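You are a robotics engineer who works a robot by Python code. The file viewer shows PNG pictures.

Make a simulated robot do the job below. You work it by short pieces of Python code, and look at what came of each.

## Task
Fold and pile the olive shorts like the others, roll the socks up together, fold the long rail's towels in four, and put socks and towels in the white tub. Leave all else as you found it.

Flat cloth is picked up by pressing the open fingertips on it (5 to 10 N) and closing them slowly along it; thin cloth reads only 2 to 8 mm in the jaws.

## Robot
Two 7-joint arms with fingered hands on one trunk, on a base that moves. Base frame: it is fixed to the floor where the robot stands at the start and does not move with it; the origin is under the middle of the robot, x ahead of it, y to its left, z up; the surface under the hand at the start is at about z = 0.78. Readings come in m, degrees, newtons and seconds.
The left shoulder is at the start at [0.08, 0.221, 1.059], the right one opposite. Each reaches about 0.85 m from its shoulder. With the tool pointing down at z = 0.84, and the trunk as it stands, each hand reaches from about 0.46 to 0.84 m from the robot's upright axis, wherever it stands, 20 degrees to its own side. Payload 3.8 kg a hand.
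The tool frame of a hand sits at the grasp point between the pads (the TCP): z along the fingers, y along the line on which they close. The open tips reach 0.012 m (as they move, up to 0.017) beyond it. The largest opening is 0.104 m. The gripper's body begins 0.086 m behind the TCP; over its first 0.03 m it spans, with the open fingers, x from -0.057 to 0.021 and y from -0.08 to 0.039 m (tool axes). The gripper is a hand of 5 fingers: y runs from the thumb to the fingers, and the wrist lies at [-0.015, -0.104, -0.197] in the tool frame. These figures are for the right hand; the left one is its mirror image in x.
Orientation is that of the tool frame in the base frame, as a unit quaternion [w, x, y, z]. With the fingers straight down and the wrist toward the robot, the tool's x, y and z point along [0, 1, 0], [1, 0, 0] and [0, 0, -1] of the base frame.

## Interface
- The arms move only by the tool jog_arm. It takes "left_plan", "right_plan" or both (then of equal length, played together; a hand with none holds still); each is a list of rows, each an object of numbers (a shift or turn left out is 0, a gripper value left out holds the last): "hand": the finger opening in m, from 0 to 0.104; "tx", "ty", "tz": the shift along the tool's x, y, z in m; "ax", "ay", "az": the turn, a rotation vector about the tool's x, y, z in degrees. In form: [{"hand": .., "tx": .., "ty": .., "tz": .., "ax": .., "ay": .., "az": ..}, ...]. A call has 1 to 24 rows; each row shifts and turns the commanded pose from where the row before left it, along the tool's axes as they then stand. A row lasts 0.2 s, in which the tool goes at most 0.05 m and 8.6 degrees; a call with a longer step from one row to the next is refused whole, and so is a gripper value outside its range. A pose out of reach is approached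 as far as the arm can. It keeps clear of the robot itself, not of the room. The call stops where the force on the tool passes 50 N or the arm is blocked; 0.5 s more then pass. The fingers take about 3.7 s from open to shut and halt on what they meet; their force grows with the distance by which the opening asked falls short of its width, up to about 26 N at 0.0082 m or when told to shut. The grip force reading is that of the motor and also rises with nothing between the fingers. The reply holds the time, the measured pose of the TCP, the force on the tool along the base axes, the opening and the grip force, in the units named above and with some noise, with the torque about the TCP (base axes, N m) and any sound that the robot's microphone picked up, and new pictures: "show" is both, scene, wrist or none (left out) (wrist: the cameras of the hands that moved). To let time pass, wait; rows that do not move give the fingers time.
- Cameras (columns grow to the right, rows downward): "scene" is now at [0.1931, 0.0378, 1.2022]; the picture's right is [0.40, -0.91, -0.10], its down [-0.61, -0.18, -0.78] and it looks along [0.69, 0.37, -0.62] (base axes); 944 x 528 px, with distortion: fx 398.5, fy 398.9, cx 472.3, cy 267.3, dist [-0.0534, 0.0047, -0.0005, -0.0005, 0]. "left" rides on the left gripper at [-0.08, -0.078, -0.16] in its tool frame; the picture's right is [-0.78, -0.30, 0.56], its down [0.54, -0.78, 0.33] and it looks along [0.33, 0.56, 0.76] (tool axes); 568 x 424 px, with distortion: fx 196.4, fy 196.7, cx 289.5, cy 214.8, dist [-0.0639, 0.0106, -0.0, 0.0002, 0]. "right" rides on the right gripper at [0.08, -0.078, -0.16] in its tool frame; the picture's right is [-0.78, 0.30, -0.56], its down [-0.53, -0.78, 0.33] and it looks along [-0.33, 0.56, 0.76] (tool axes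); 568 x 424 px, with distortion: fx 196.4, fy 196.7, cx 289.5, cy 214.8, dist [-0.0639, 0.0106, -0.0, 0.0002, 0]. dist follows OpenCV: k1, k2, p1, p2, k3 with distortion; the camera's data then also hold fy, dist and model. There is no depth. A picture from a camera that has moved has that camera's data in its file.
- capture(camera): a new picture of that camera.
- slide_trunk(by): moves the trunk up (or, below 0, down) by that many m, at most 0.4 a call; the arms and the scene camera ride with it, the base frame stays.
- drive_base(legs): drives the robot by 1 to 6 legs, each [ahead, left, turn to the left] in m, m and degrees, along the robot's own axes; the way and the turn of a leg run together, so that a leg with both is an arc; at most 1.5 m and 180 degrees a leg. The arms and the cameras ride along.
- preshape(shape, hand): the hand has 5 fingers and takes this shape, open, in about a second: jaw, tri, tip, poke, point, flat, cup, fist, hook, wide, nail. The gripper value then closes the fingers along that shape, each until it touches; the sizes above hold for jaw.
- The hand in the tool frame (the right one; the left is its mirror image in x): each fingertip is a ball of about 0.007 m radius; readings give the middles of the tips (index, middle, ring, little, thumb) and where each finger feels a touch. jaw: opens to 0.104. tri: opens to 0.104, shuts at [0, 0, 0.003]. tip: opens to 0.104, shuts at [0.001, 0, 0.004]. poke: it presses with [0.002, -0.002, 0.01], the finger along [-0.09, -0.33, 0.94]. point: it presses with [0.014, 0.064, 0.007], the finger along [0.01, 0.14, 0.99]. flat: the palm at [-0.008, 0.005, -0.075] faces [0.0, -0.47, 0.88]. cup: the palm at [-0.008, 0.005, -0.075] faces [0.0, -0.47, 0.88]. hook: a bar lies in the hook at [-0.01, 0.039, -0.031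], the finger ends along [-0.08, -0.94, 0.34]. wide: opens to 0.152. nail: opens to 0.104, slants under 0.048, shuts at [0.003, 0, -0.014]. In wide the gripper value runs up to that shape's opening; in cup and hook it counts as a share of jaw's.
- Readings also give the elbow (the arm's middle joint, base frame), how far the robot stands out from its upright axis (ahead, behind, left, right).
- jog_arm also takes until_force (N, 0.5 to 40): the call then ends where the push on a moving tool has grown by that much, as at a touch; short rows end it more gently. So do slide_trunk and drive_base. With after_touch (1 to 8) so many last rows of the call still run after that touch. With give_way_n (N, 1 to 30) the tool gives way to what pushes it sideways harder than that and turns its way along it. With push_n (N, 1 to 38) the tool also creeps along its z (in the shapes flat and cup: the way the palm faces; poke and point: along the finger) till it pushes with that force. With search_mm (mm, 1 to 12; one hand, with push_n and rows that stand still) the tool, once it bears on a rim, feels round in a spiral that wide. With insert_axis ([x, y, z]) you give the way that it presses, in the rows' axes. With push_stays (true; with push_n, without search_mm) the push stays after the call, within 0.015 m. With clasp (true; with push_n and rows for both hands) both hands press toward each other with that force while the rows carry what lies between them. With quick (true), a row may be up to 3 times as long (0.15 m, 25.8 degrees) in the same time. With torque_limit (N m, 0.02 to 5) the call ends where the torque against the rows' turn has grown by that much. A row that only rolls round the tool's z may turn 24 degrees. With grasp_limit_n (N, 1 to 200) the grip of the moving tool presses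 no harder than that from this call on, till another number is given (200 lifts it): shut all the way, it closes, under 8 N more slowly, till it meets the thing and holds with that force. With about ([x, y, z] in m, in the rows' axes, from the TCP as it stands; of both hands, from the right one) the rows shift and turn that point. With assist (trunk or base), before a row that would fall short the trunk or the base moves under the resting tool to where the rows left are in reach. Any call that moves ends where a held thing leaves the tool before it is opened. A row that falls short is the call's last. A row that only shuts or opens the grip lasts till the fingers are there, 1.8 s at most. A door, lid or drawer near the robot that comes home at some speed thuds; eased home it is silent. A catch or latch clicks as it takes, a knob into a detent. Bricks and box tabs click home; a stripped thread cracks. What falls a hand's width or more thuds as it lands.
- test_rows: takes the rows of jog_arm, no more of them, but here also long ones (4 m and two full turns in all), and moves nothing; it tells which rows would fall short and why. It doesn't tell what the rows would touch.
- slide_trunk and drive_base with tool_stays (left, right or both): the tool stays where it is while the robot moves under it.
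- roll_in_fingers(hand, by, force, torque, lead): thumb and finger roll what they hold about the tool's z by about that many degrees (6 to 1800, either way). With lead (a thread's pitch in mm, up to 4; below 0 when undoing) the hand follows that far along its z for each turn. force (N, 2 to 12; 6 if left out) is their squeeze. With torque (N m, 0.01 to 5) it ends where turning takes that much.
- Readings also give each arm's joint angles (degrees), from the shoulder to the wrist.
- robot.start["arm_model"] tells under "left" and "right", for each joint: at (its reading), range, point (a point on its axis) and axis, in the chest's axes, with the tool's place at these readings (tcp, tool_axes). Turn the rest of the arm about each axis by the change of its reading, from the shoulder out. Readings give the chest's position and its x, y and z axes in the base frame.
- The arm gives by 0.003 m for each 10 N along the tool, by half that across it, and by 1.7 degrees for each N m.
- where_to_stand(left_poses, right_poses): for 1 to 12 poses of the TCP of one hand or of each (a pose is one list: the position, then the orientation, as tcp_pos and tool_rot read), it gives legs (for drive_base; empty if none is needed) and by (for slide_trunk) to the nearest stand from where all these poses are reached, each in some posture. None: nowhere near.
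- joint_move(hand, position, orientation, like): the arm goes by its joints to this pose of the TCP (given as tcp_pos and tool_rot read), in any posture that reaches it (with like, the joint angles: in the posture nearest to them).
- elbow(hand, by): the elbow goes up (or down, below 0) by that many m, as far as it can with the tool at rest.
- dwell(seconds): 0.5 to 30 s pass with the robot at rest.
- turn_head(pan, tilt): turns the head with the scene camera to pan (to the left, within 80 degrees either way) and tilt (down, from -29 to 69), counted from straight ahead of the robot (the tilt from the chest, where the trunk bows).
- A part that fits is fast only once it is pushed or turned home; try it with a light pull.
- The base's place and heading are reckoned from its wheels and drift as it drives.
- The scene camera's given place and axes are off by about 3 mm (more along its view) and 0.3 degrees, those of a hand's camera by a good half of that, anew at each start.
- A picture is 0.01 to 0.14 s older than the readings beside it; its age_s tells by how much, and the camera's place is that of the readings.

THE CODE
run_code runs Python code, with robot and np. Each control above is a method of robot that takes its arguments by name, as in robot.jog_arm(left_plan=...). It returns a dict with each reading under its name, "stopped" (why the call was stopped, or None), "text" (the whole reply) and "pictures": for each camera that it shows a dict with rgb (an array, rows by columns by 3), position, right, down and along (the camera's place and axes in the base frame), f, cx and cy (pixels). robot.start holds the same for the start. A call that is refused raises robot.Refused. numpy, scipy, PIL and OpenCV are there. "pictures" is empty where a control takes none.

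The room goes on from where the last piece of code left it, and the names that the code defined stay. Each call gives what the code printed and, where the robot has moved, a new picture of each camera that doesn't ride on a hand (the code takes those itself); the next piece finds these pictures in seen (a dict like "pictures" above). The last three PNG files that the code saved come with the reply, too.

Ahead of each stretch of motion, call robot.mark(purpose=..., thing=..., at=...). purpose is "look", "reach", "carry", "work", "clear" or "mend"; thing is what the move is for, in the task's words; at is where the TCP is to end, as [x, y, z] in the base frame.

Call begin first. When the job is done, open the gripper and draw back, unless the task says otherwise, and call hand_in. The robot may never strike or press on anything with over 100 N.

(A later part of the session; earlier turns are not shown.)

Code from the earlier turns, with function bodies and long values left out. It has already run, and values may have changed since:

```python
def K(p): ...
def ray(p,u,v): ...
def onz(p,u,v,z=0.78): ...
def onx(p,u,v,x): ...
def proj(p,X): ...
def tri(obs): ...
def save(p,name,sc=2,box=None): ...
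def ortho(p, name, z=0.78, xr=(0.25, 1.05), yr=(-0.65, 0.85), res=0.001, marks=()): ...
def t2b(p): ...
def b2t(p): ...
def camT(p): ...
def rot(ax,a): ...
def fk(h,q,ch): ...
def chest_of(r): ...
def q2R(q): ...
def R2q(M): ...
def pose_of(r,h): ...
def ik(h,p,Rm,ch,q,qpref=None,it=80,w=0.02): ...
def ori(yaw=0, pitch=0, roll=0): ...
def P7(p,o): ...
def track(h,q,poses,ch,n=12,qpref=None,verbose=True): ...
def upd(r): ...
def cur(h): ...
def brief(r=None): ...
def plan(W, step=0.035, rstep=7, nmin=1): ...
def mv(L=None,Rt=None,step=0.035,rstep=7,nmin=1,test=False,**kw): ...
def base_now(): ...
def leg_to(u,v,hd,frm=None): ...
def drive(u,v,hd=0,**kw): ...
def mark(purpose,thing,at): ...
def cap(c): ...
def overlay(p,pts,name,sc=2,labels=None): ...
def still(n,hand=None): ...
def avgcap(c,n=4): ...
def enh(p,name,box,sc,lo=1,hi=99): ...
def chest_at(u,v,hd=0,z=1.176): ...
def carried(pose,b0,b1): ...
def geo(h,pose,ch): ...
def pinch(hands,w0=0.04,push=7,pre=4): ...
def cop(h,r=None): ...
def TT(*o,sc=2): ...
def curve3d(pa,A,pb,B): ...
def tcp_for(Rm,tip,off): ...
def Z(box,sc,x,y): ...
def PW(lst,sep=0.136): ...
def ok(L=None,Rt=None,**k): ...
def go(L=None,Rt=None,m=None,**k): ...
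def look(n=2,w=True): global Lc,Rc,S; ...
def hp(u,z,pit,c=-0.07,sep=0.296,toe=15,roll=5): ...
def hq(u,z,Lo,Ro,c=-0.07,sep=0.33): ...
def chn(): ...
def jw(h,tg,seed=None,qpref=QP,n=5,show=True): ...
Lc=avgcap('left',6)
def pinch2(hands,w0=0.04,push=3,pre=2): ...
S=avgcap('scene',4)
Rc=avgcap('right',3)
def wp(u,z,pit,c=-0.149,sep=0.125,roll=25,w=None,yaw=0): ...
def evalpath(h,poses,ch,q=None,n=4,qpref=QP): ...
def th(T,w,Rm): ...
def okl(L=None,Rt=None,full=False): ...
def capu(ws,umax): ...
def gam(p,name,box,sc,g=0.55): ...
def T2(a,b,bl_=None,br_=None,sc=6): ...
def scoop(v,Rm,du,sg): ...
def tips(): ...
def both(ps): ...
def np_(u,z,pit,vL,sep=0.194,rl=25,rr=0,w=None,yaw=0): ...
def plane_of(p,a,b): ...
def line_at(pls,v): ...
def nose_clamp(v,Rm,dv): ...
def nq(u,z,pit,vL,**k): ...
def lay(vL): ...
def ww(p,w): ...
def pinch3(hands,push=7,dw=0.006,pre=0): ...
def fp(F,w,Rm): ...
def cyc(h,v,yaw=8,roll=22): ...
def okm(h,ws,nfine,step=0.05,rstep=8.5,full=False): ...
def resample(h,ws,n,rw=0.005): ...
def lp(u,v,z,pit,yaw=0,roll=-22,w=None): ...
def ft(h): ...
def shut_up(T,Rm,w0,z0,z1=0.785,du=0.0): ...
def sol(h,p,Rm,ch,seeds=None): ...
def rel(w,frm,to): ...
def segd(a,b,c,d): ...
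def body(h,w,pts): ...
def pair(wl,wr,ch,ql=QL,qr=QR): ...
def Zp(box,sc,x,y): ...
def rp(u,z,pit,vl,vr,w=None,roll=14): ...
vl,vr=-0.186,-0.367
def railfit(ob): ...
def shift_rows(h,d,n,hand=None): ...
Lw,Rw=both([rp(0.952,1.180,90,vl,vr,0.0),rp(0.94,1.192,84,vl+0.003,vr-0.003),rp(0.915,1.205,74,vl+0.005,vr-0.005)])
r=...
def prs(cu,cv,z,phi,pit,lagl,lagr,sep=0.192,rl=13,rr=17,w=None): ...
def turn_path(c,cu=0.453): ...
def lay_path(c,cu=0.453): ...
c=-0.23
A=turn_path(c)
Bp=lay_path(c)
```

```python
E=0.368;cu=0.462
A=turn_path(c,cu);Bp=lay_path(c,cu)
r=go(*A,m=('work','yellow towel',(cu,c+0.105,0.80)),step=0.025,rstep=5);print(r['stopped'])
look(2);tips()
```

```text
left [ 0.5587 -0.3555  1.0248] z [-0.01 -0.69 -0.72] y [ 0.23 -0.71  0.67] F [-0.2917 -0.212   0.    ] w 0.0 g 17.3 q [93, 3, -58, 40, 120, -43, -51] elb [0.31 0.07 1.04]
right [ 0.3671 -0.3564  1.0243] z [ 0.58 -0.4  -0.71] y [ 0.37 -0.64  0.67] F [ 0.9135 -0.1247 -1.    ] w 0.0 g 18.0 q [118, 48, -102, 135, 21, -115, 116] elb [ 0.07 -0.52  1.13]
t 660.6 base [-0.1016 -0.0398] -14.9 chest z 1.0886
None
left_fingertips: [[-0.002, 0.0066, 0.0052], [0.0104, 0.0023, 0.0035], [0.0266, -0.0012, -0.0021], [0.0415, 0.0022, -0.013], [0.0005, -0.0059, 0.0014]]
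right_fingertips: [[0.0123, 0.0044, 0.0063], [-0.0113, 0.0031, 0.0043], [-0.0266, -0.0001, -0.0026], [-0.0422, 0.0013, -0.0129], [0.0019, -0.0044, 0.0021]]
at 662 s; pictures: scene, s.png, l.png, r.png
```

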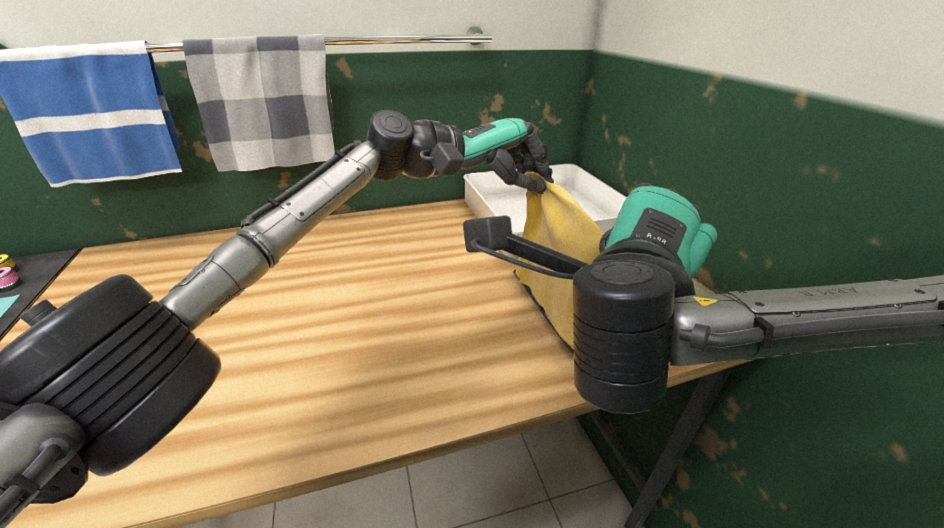

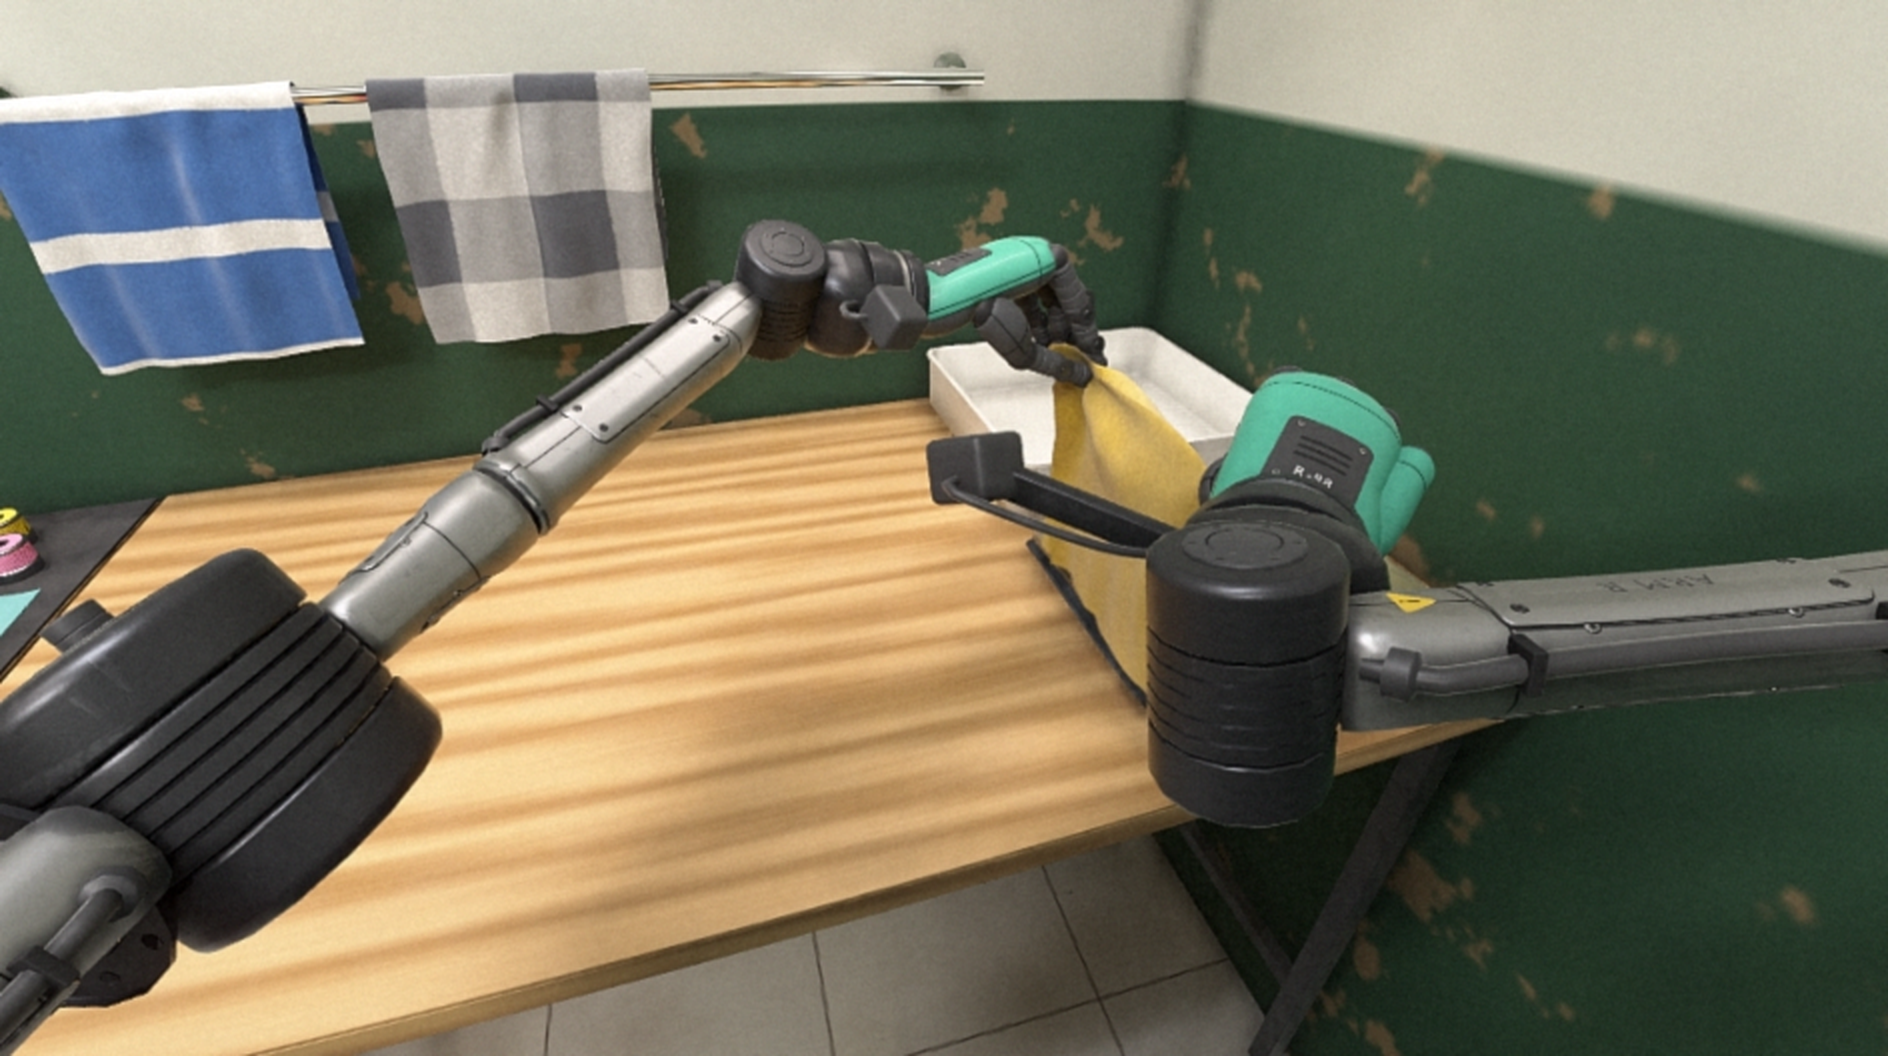

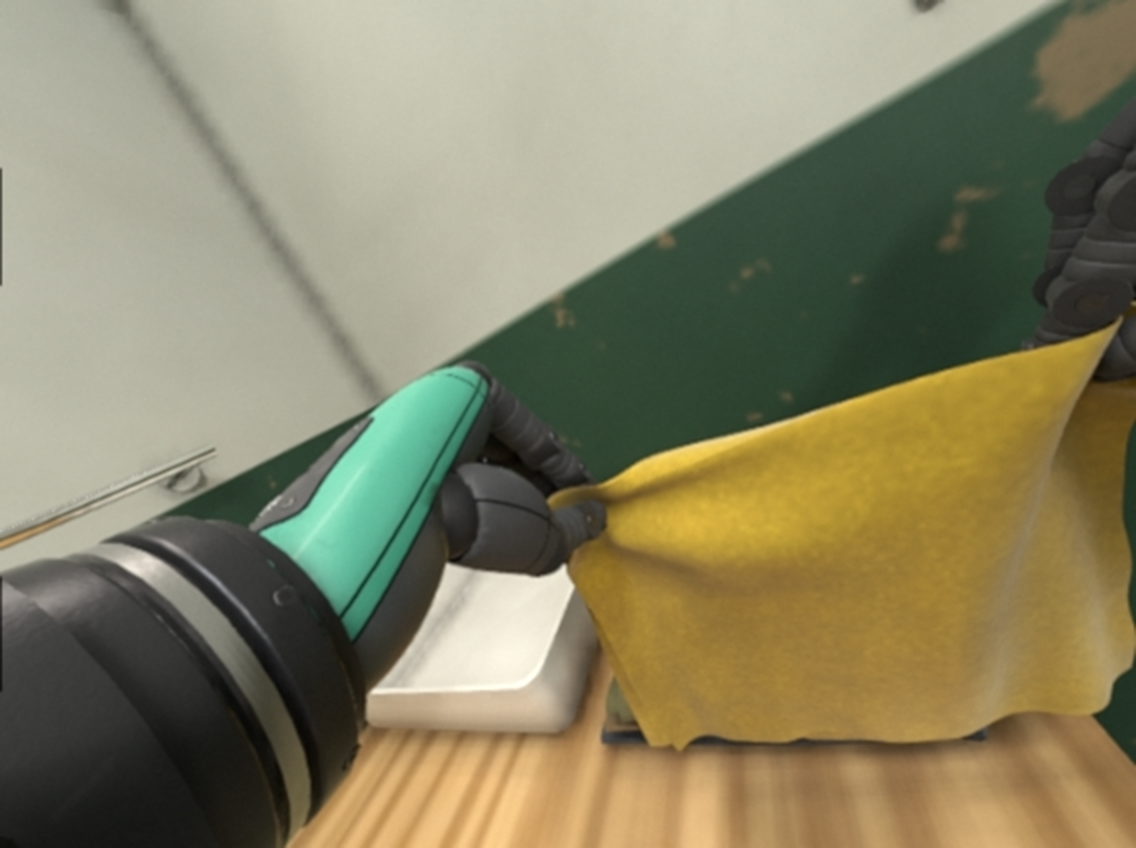

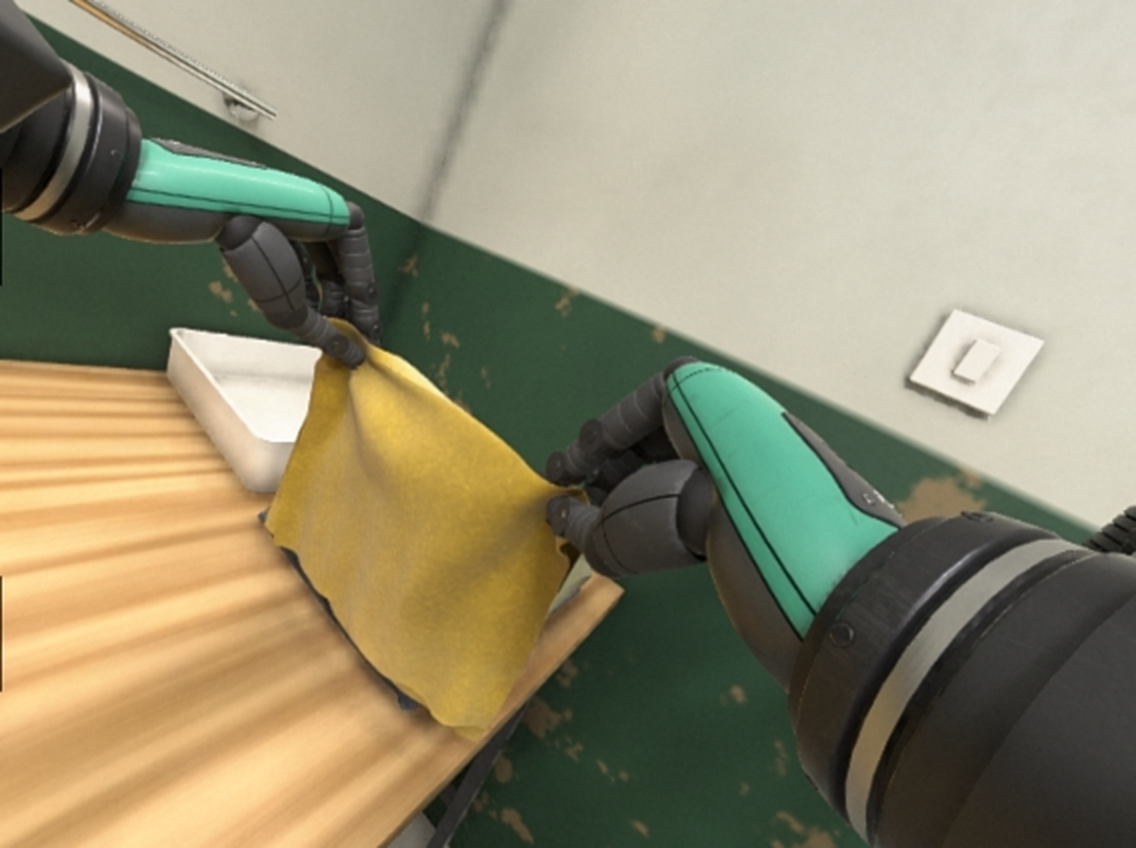

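```python
r=go(*Bp,m=('work','yellow towel',(cu,c+0.105,0.80)),step=0.02,rstep=5)
if r:
    print(r['stopped']);look(3);tips()
```

```text
left [ 0.5591 -0.1247  0.7987] z [-0.07 -0.51 -0.86] y [ 0.27 -0.84  0.47] F [ 0.212  -0.2917  1.    ] w 0.0 g 17.5 q [69, 34, -58, 61, 122, -50, -62] elb [0.28 0.23 0.95]
right [ 0.3669 -0.1241  0.7992] z [ 0.48 -0.24 -0.85] y [ 0.44 -0.77  0.47] F [ 0.3752 -0.1388 -0.7   ] w 0.0 g 18.0 q [104, -6, -119, 102, 44, -115, 158] elb [ 0.21 -0.29  1.07]
t 666.9 base [-0.1016 -0.0398] -14.9 chest z 1.0887
None
left_fingertips: [[-0.002, 0.0066, 0.0052], [0.0104, 0.0023, 0.0035], [0.0266, -0.0012, -0.0021], [0.0415, 0.0022, -0.013], [0.0005, -0.0059, 0.0014]]
right_fingertips: [[0.0123, 0.0044, 0.0063], [-0.0113, 0.0031, 0.0043], [-0.0266, -0.0001, -0.0026], [-0.0422, 0.0013, -0.0129], [0.0019, -0.0044, 0.0021]]
at 667 s; pictures: scene, s.png, l.png, r.png
```

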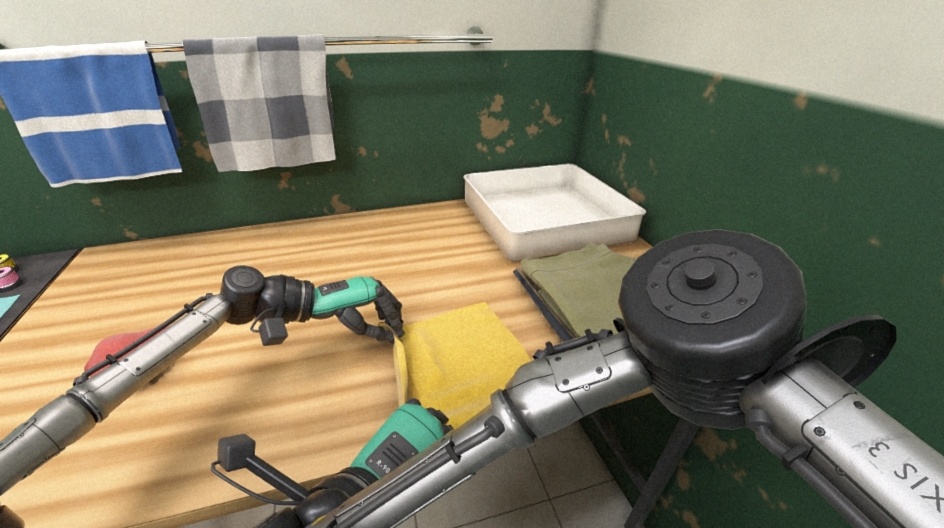

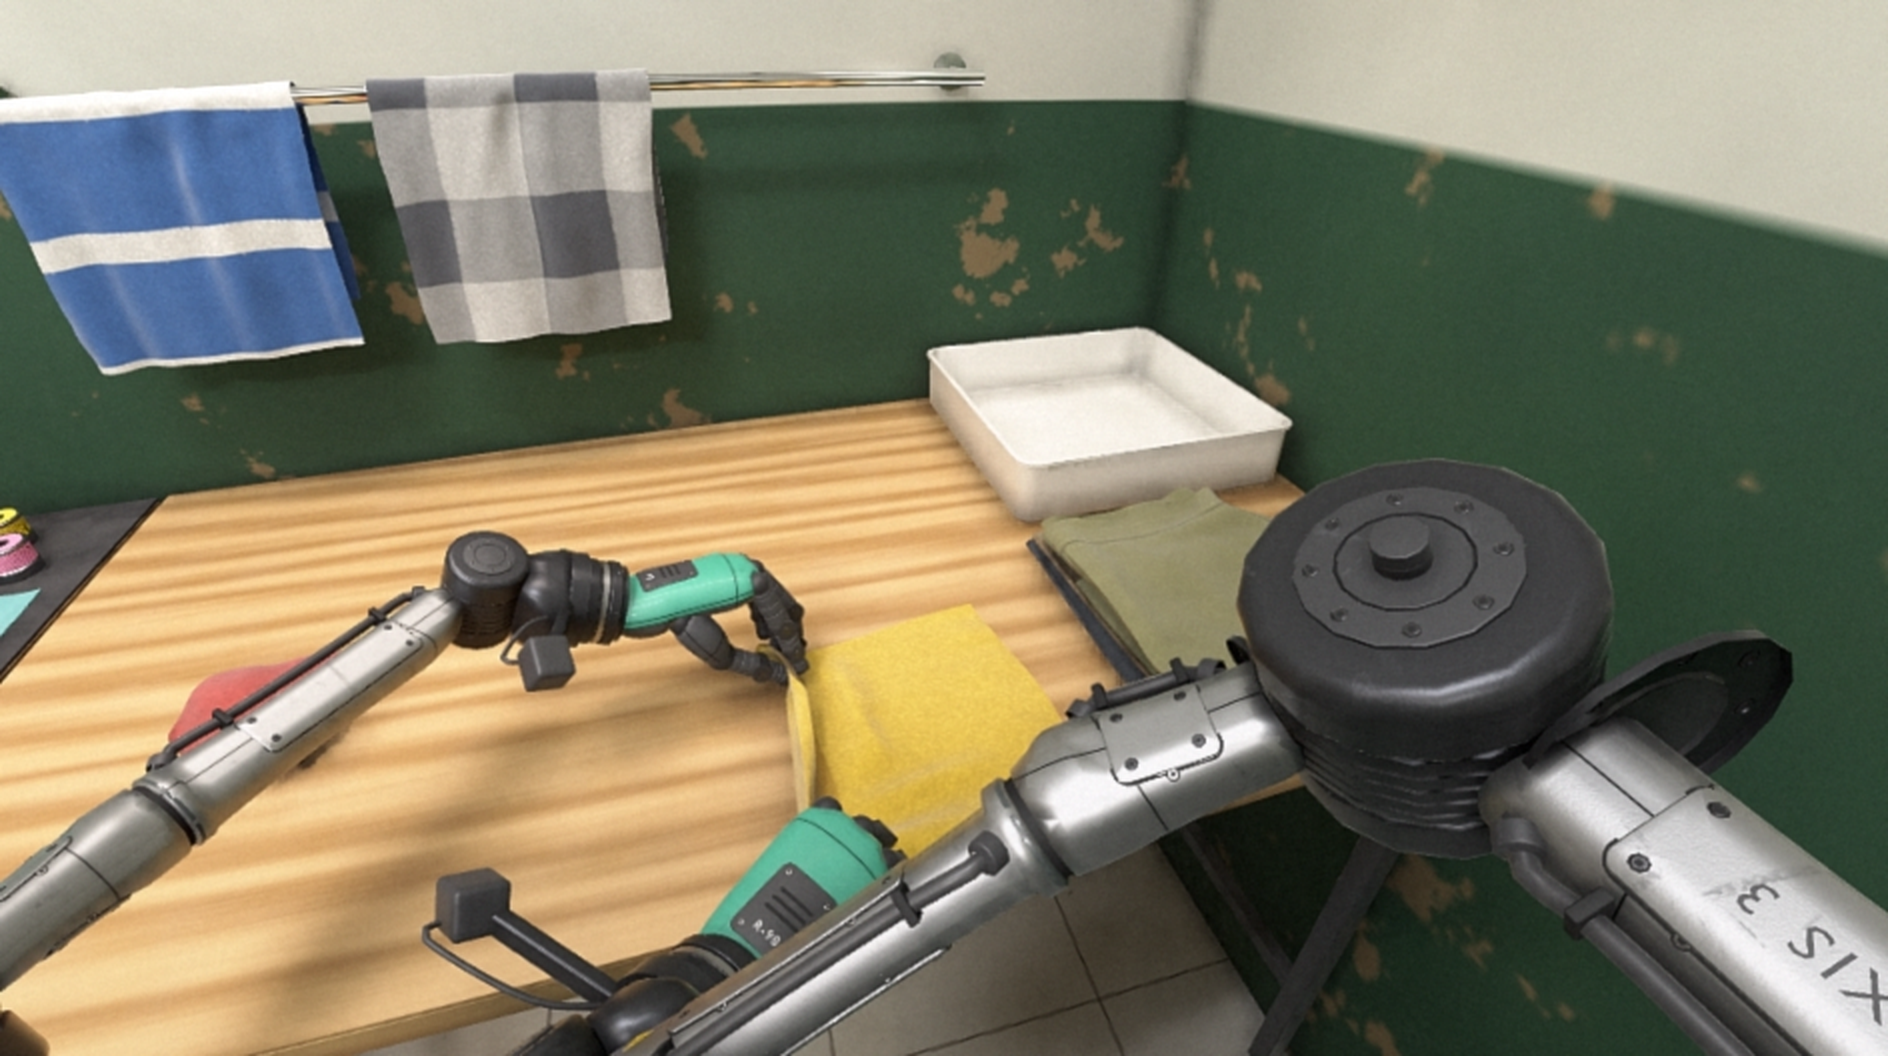

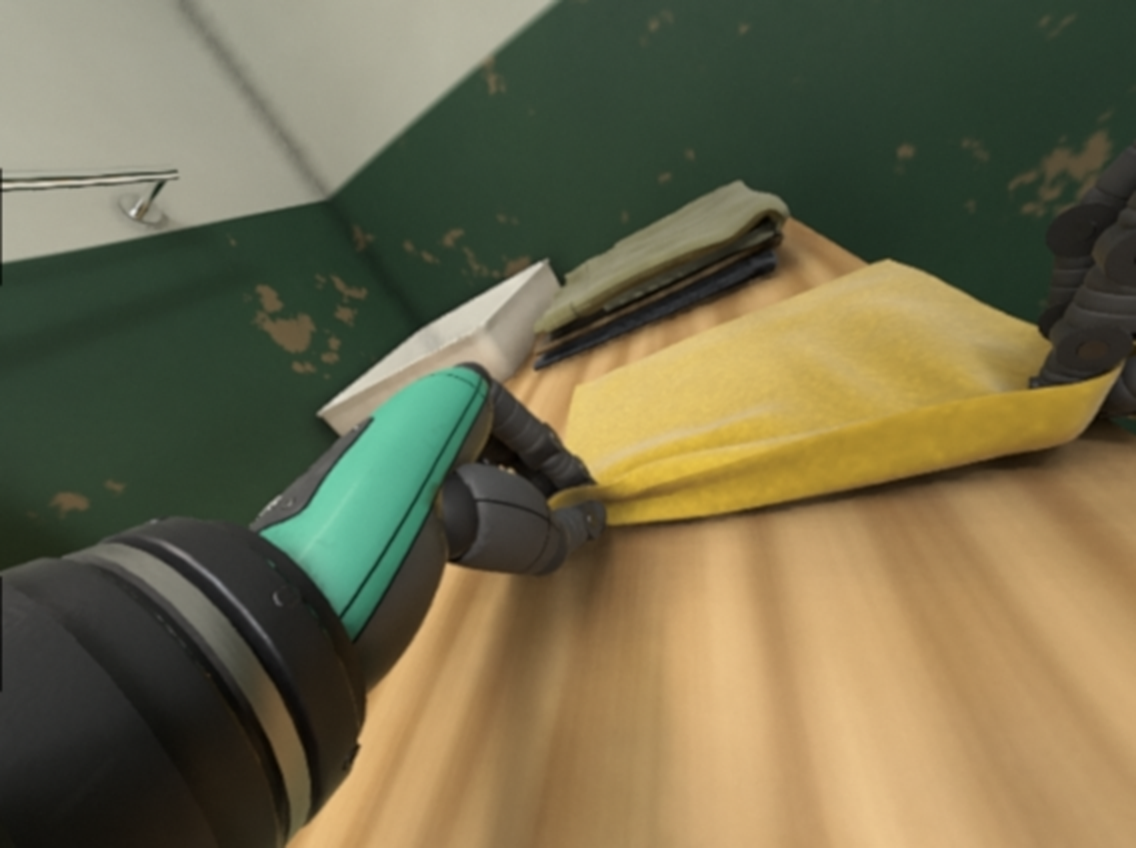

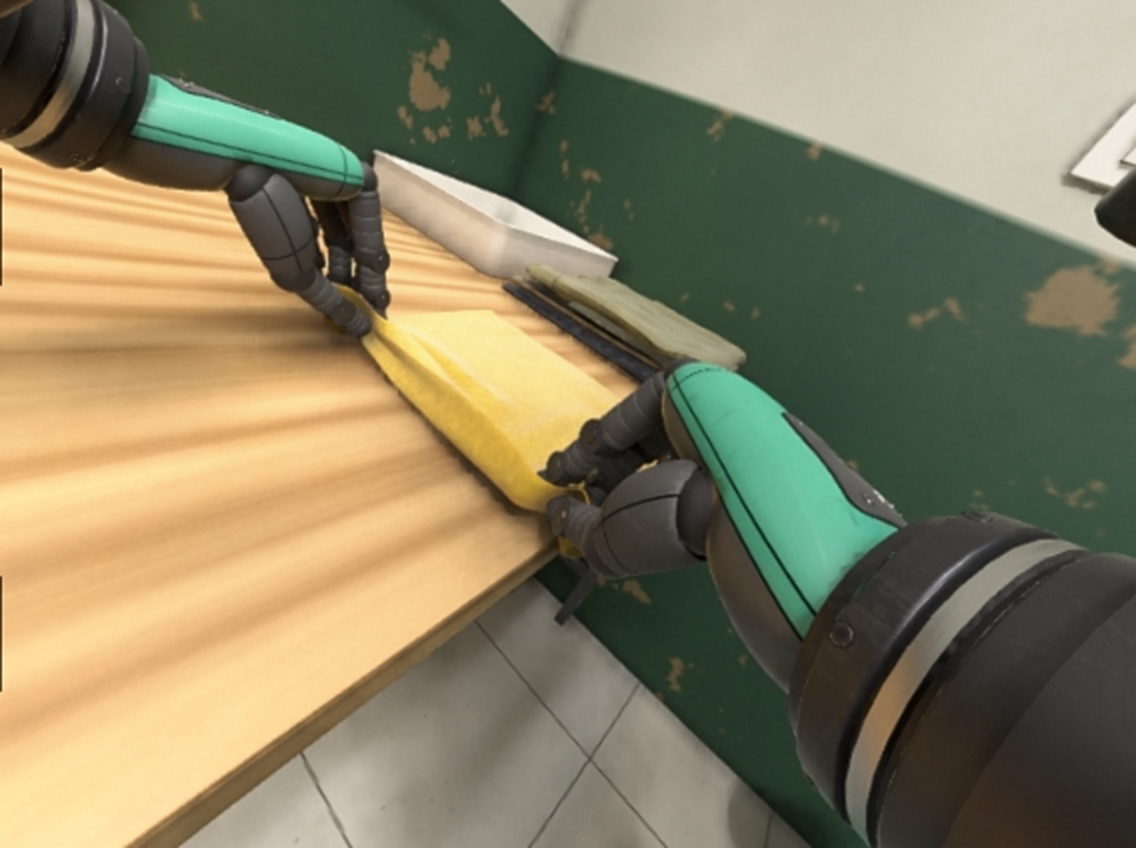

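```python
TT((S,970,605),(Lc,577,386),(Rc,492,310))
for x,y in [(888,260),(960,288),(1035,325),(862,266),(790,220),(1135,440)]: print(onz(Lc,x/2,y/2,0.781))
ortho(Lc,'o.png',0.781,(0.28,0.66),(-0.42,-0.04),0.0005);
```

```text
[ 0.6105 -0.294   0.7831] [[0.3, -0.3], [0.9, 0.6], [-0.2, -0.7]]
[ 0.3594 -0.3216  0.781 ]
[ 0.3525 -0.246   0.781 ]
[ 0.3513 -0.1899  0.781 ]
[ 0.3742 -0.3284  0.781 ]
[ 0.3753 -0.546   0.781 ]
[ 0.3707 -0.1137  0.781 ]
at 667 s; pictures: o.png
```

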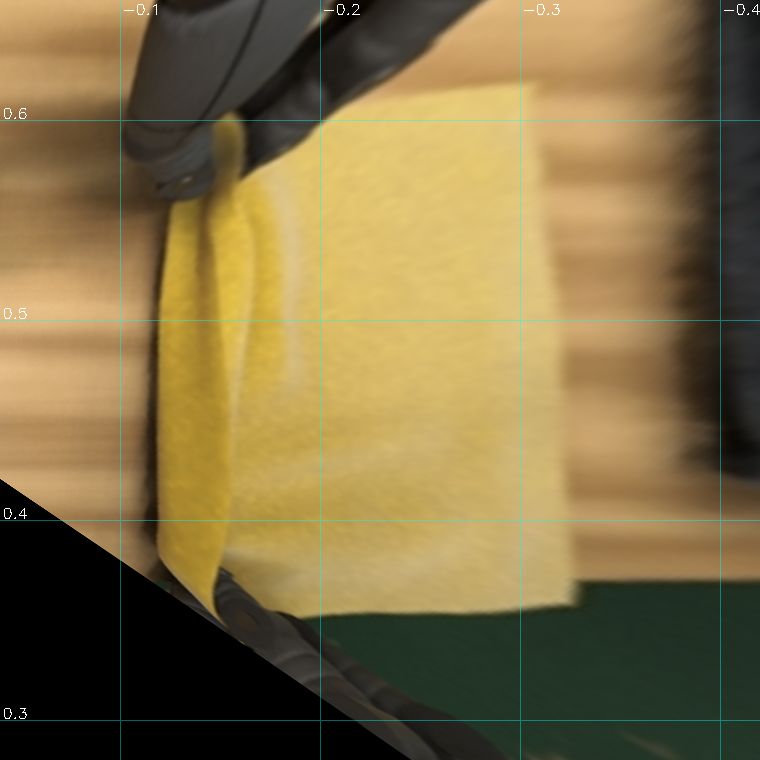

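```python
pl,Rl=cur('left');pr,Rr=cur('right')
r=go([((0.548,-0.112,0.80),Rl)],[((0.355,-0.095,0.80),Rr)],m=('work','yellow towel',(0.45,-0.10,0.80)),step=0.008)
look(2)
for x,y in [(888,260)]: pass
ortho(Lc,'o.png',0.781,(0.28,0.66),(-0.42,-0.04),0.0005);
```

```text
left [ 0.5476 -0.1117  0.7997] z [-0.07 -0.51 -0.86] y [ 0.27 -0.84  0.47] F [-1.0767 -0.0282  0.5   ] w 0.0 g 17.9 q [67, 38, -58, 67, 123, -49, -60] elb [0.27 0.25 0.95]
right [ 0.3547 -0.096   0.8001] z [ 0.48 -0.25 -0.84] y [ 0.43 -0.77  0.47] F [ 1.6188 -0.8121 -1.    ] w 0.0 g 18.1 q [106, -12, -120, 100, 50, -115, 161] elb [ 0.21 -0.26  1.08]
t 668.2 base [-0.1016 -0.0398] -14.9 chest z 1.0881
at 669 s; pictures: scene, l.png, r.png, o.png
```

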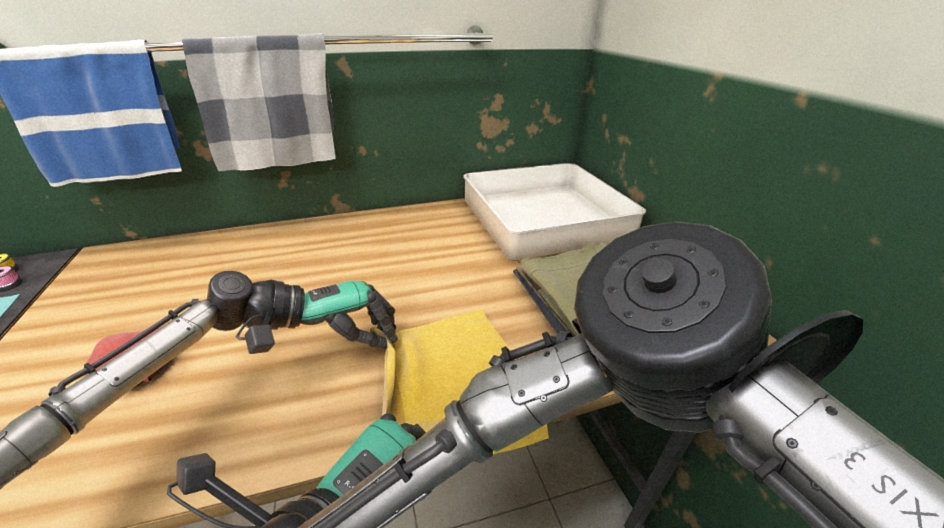

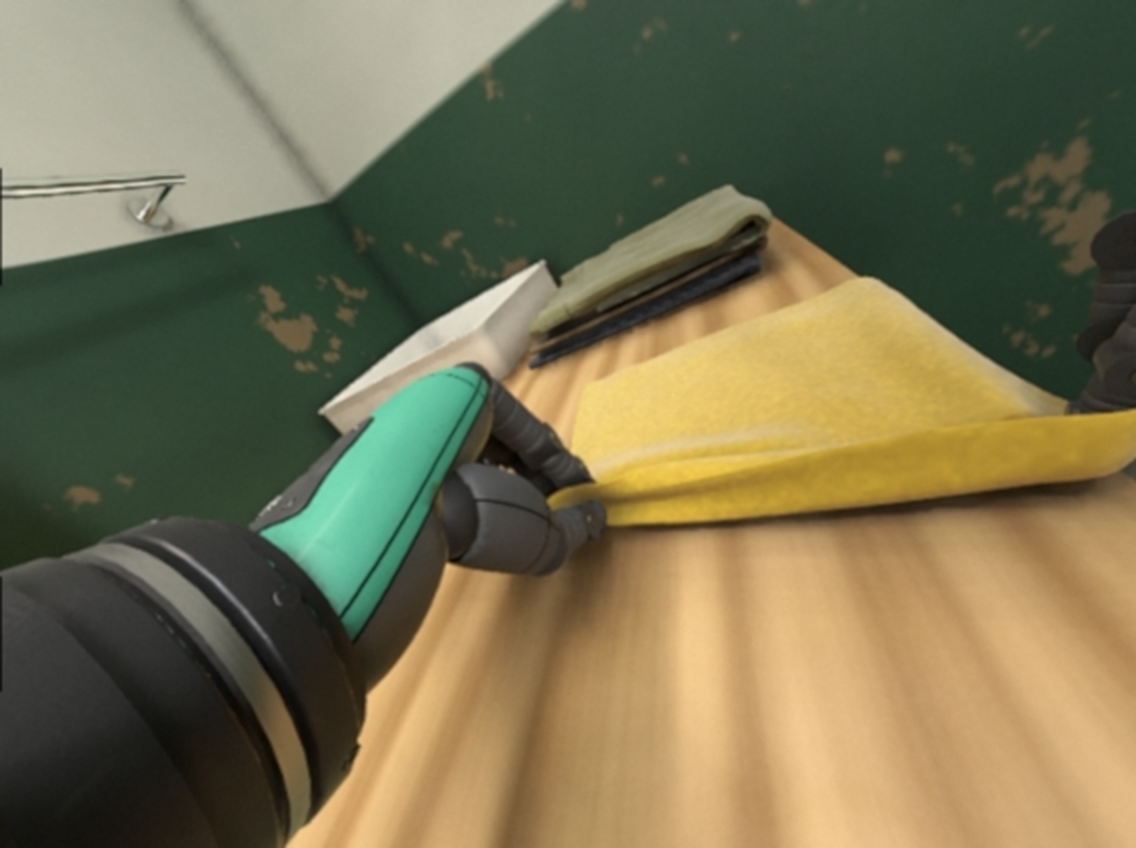

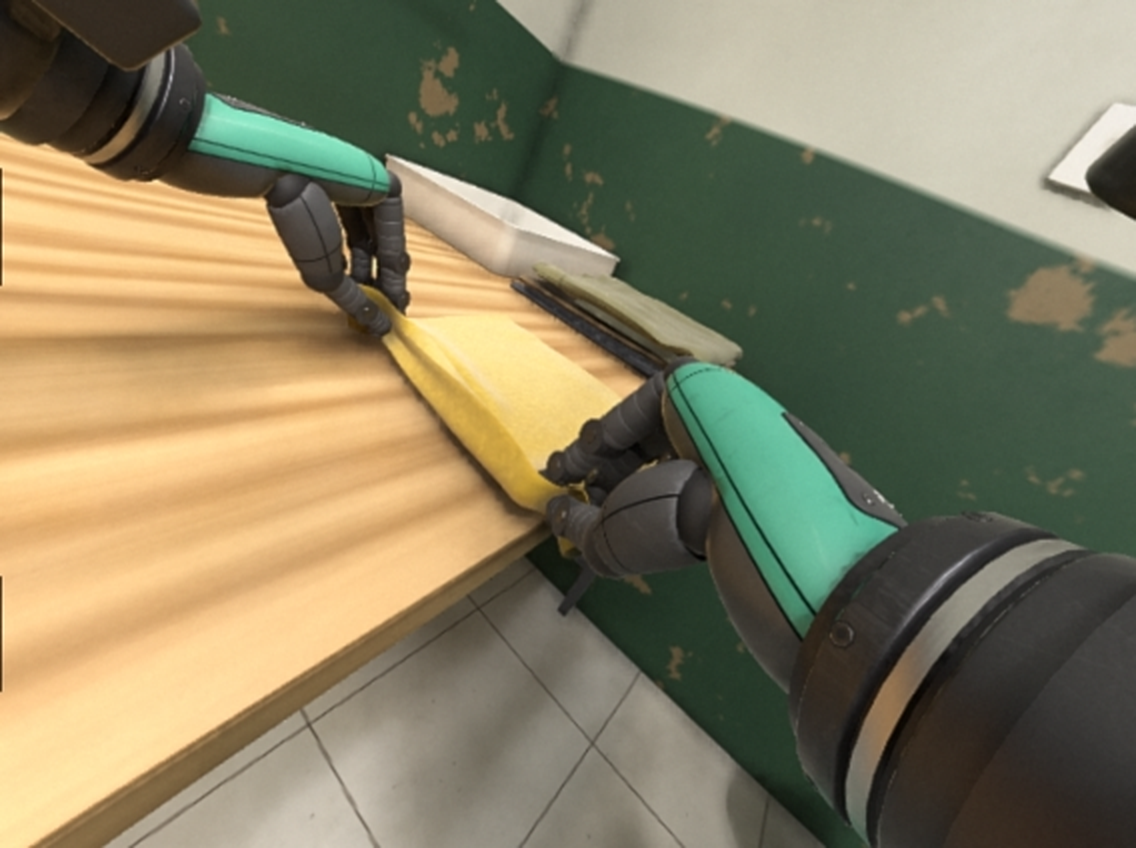

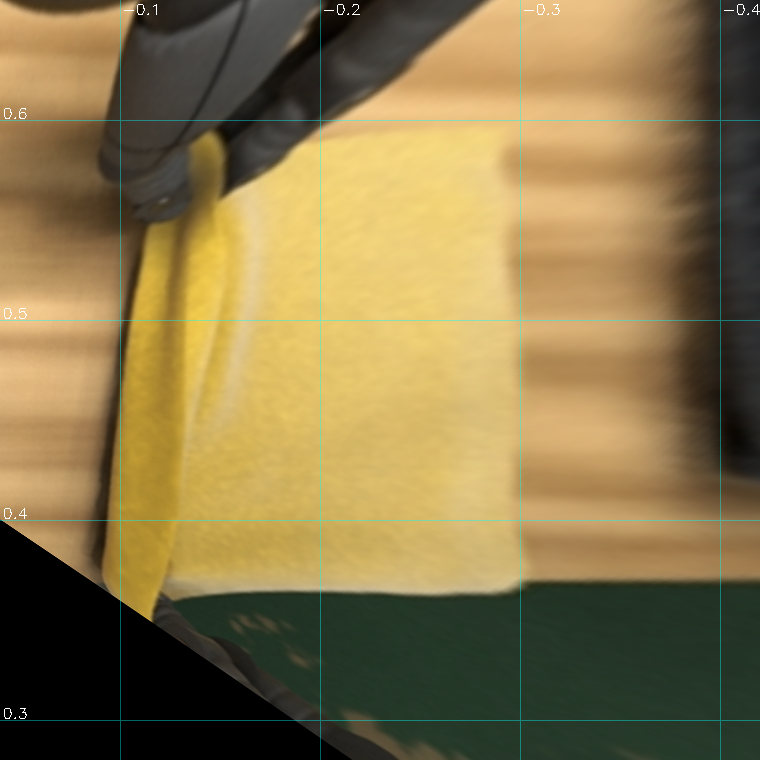

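```python
pl,Rl=cur('left');pr,Rr=cur('right')
mark('clear','yellow towel',(0.45,-0.04,0.84))
def open_rows(h,w,d): 
    t=cur(h)[1].T@np.array(d,float);return [dict(hand=w,tx=float(t[0]),ty=float(t[1]),tz=float(t[2]))]+still(1,w)
r=upd(robot.jog_arm(left_plan=open_rows('left',0.022,(0,0.004,0.004)),right_plan=open_rows('right',0.022,(0,0.004,0.003))));print(r['stopped']);tips()
pl,Rl=cur('left');pr,Rr=cur('right')
Lw=[(pl+np.array([0,0.025,0.0]),ori(-72,24,-13)),(pl+np.array([-0.003,0.05,0.008]),ori(-68,22,-13)),(pl+np.array([-0.02,0.06,0.05]),ori(-55,22,-14),0.04)]
Rw=[(pr+np.array([0,0.025,0.0]),ori(-58,24,17)),(pr+np.array([-0.003,0.045,0.008]),ori(-54,22,17)),(pr+np.array([-0.01,0.035,0.05]),ori(-42,22,18),0.04)]
r=go(Lw,Rw,step=0.015,rstep=6)
look(2)
```

```text
None
left_fingertips: [[-0.0055, 0.0175, 0.0038], [0.0108, 0.0171, 0.0036], [0.0279, 0.0192, -0.0006], [0.0439, 0.0206, -0.0118], [-0.0003, -0.0196, 0.0028]]
right_fingertips: [[0.0062, 0.0186, 0.0042], [-0.0106, 0.0181, 0.0043], [-0.0285, 0.0198, 0.0005], [-0.0416, 0.0212, -0.0122], [0.0, -0.0186, 0.0036]]
left [ 0.5266 -0.0481  0.8539] z [ 0.01 -0.43 -0.9 ] y [ 0.53 -0.76  0.37] F [ 0.5871 -0.4304 -0.1   ] w 0.0392 g 0.0 q [71, 59, -64, 94, 107, -35, -24] elb [0.24 0.34 1.  ]
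right [ 0.3438 -0.0562  0.8528] z [ 0.47 -0.   -0.88] y [ 0.69 -0.62  0.37] F [-0.0141  0.5383 -0.6   ] w 0.0389 g 0.1 q [104, -1, -108, 115, 35, -112, 144] elb [ 0.2  -0.32  1.08]
t 672.2 base [-0.1017 -0.0398] -14.9 chest z 1.0887
at 672 s; pictures: scene, s.png, l.png, r.png
```

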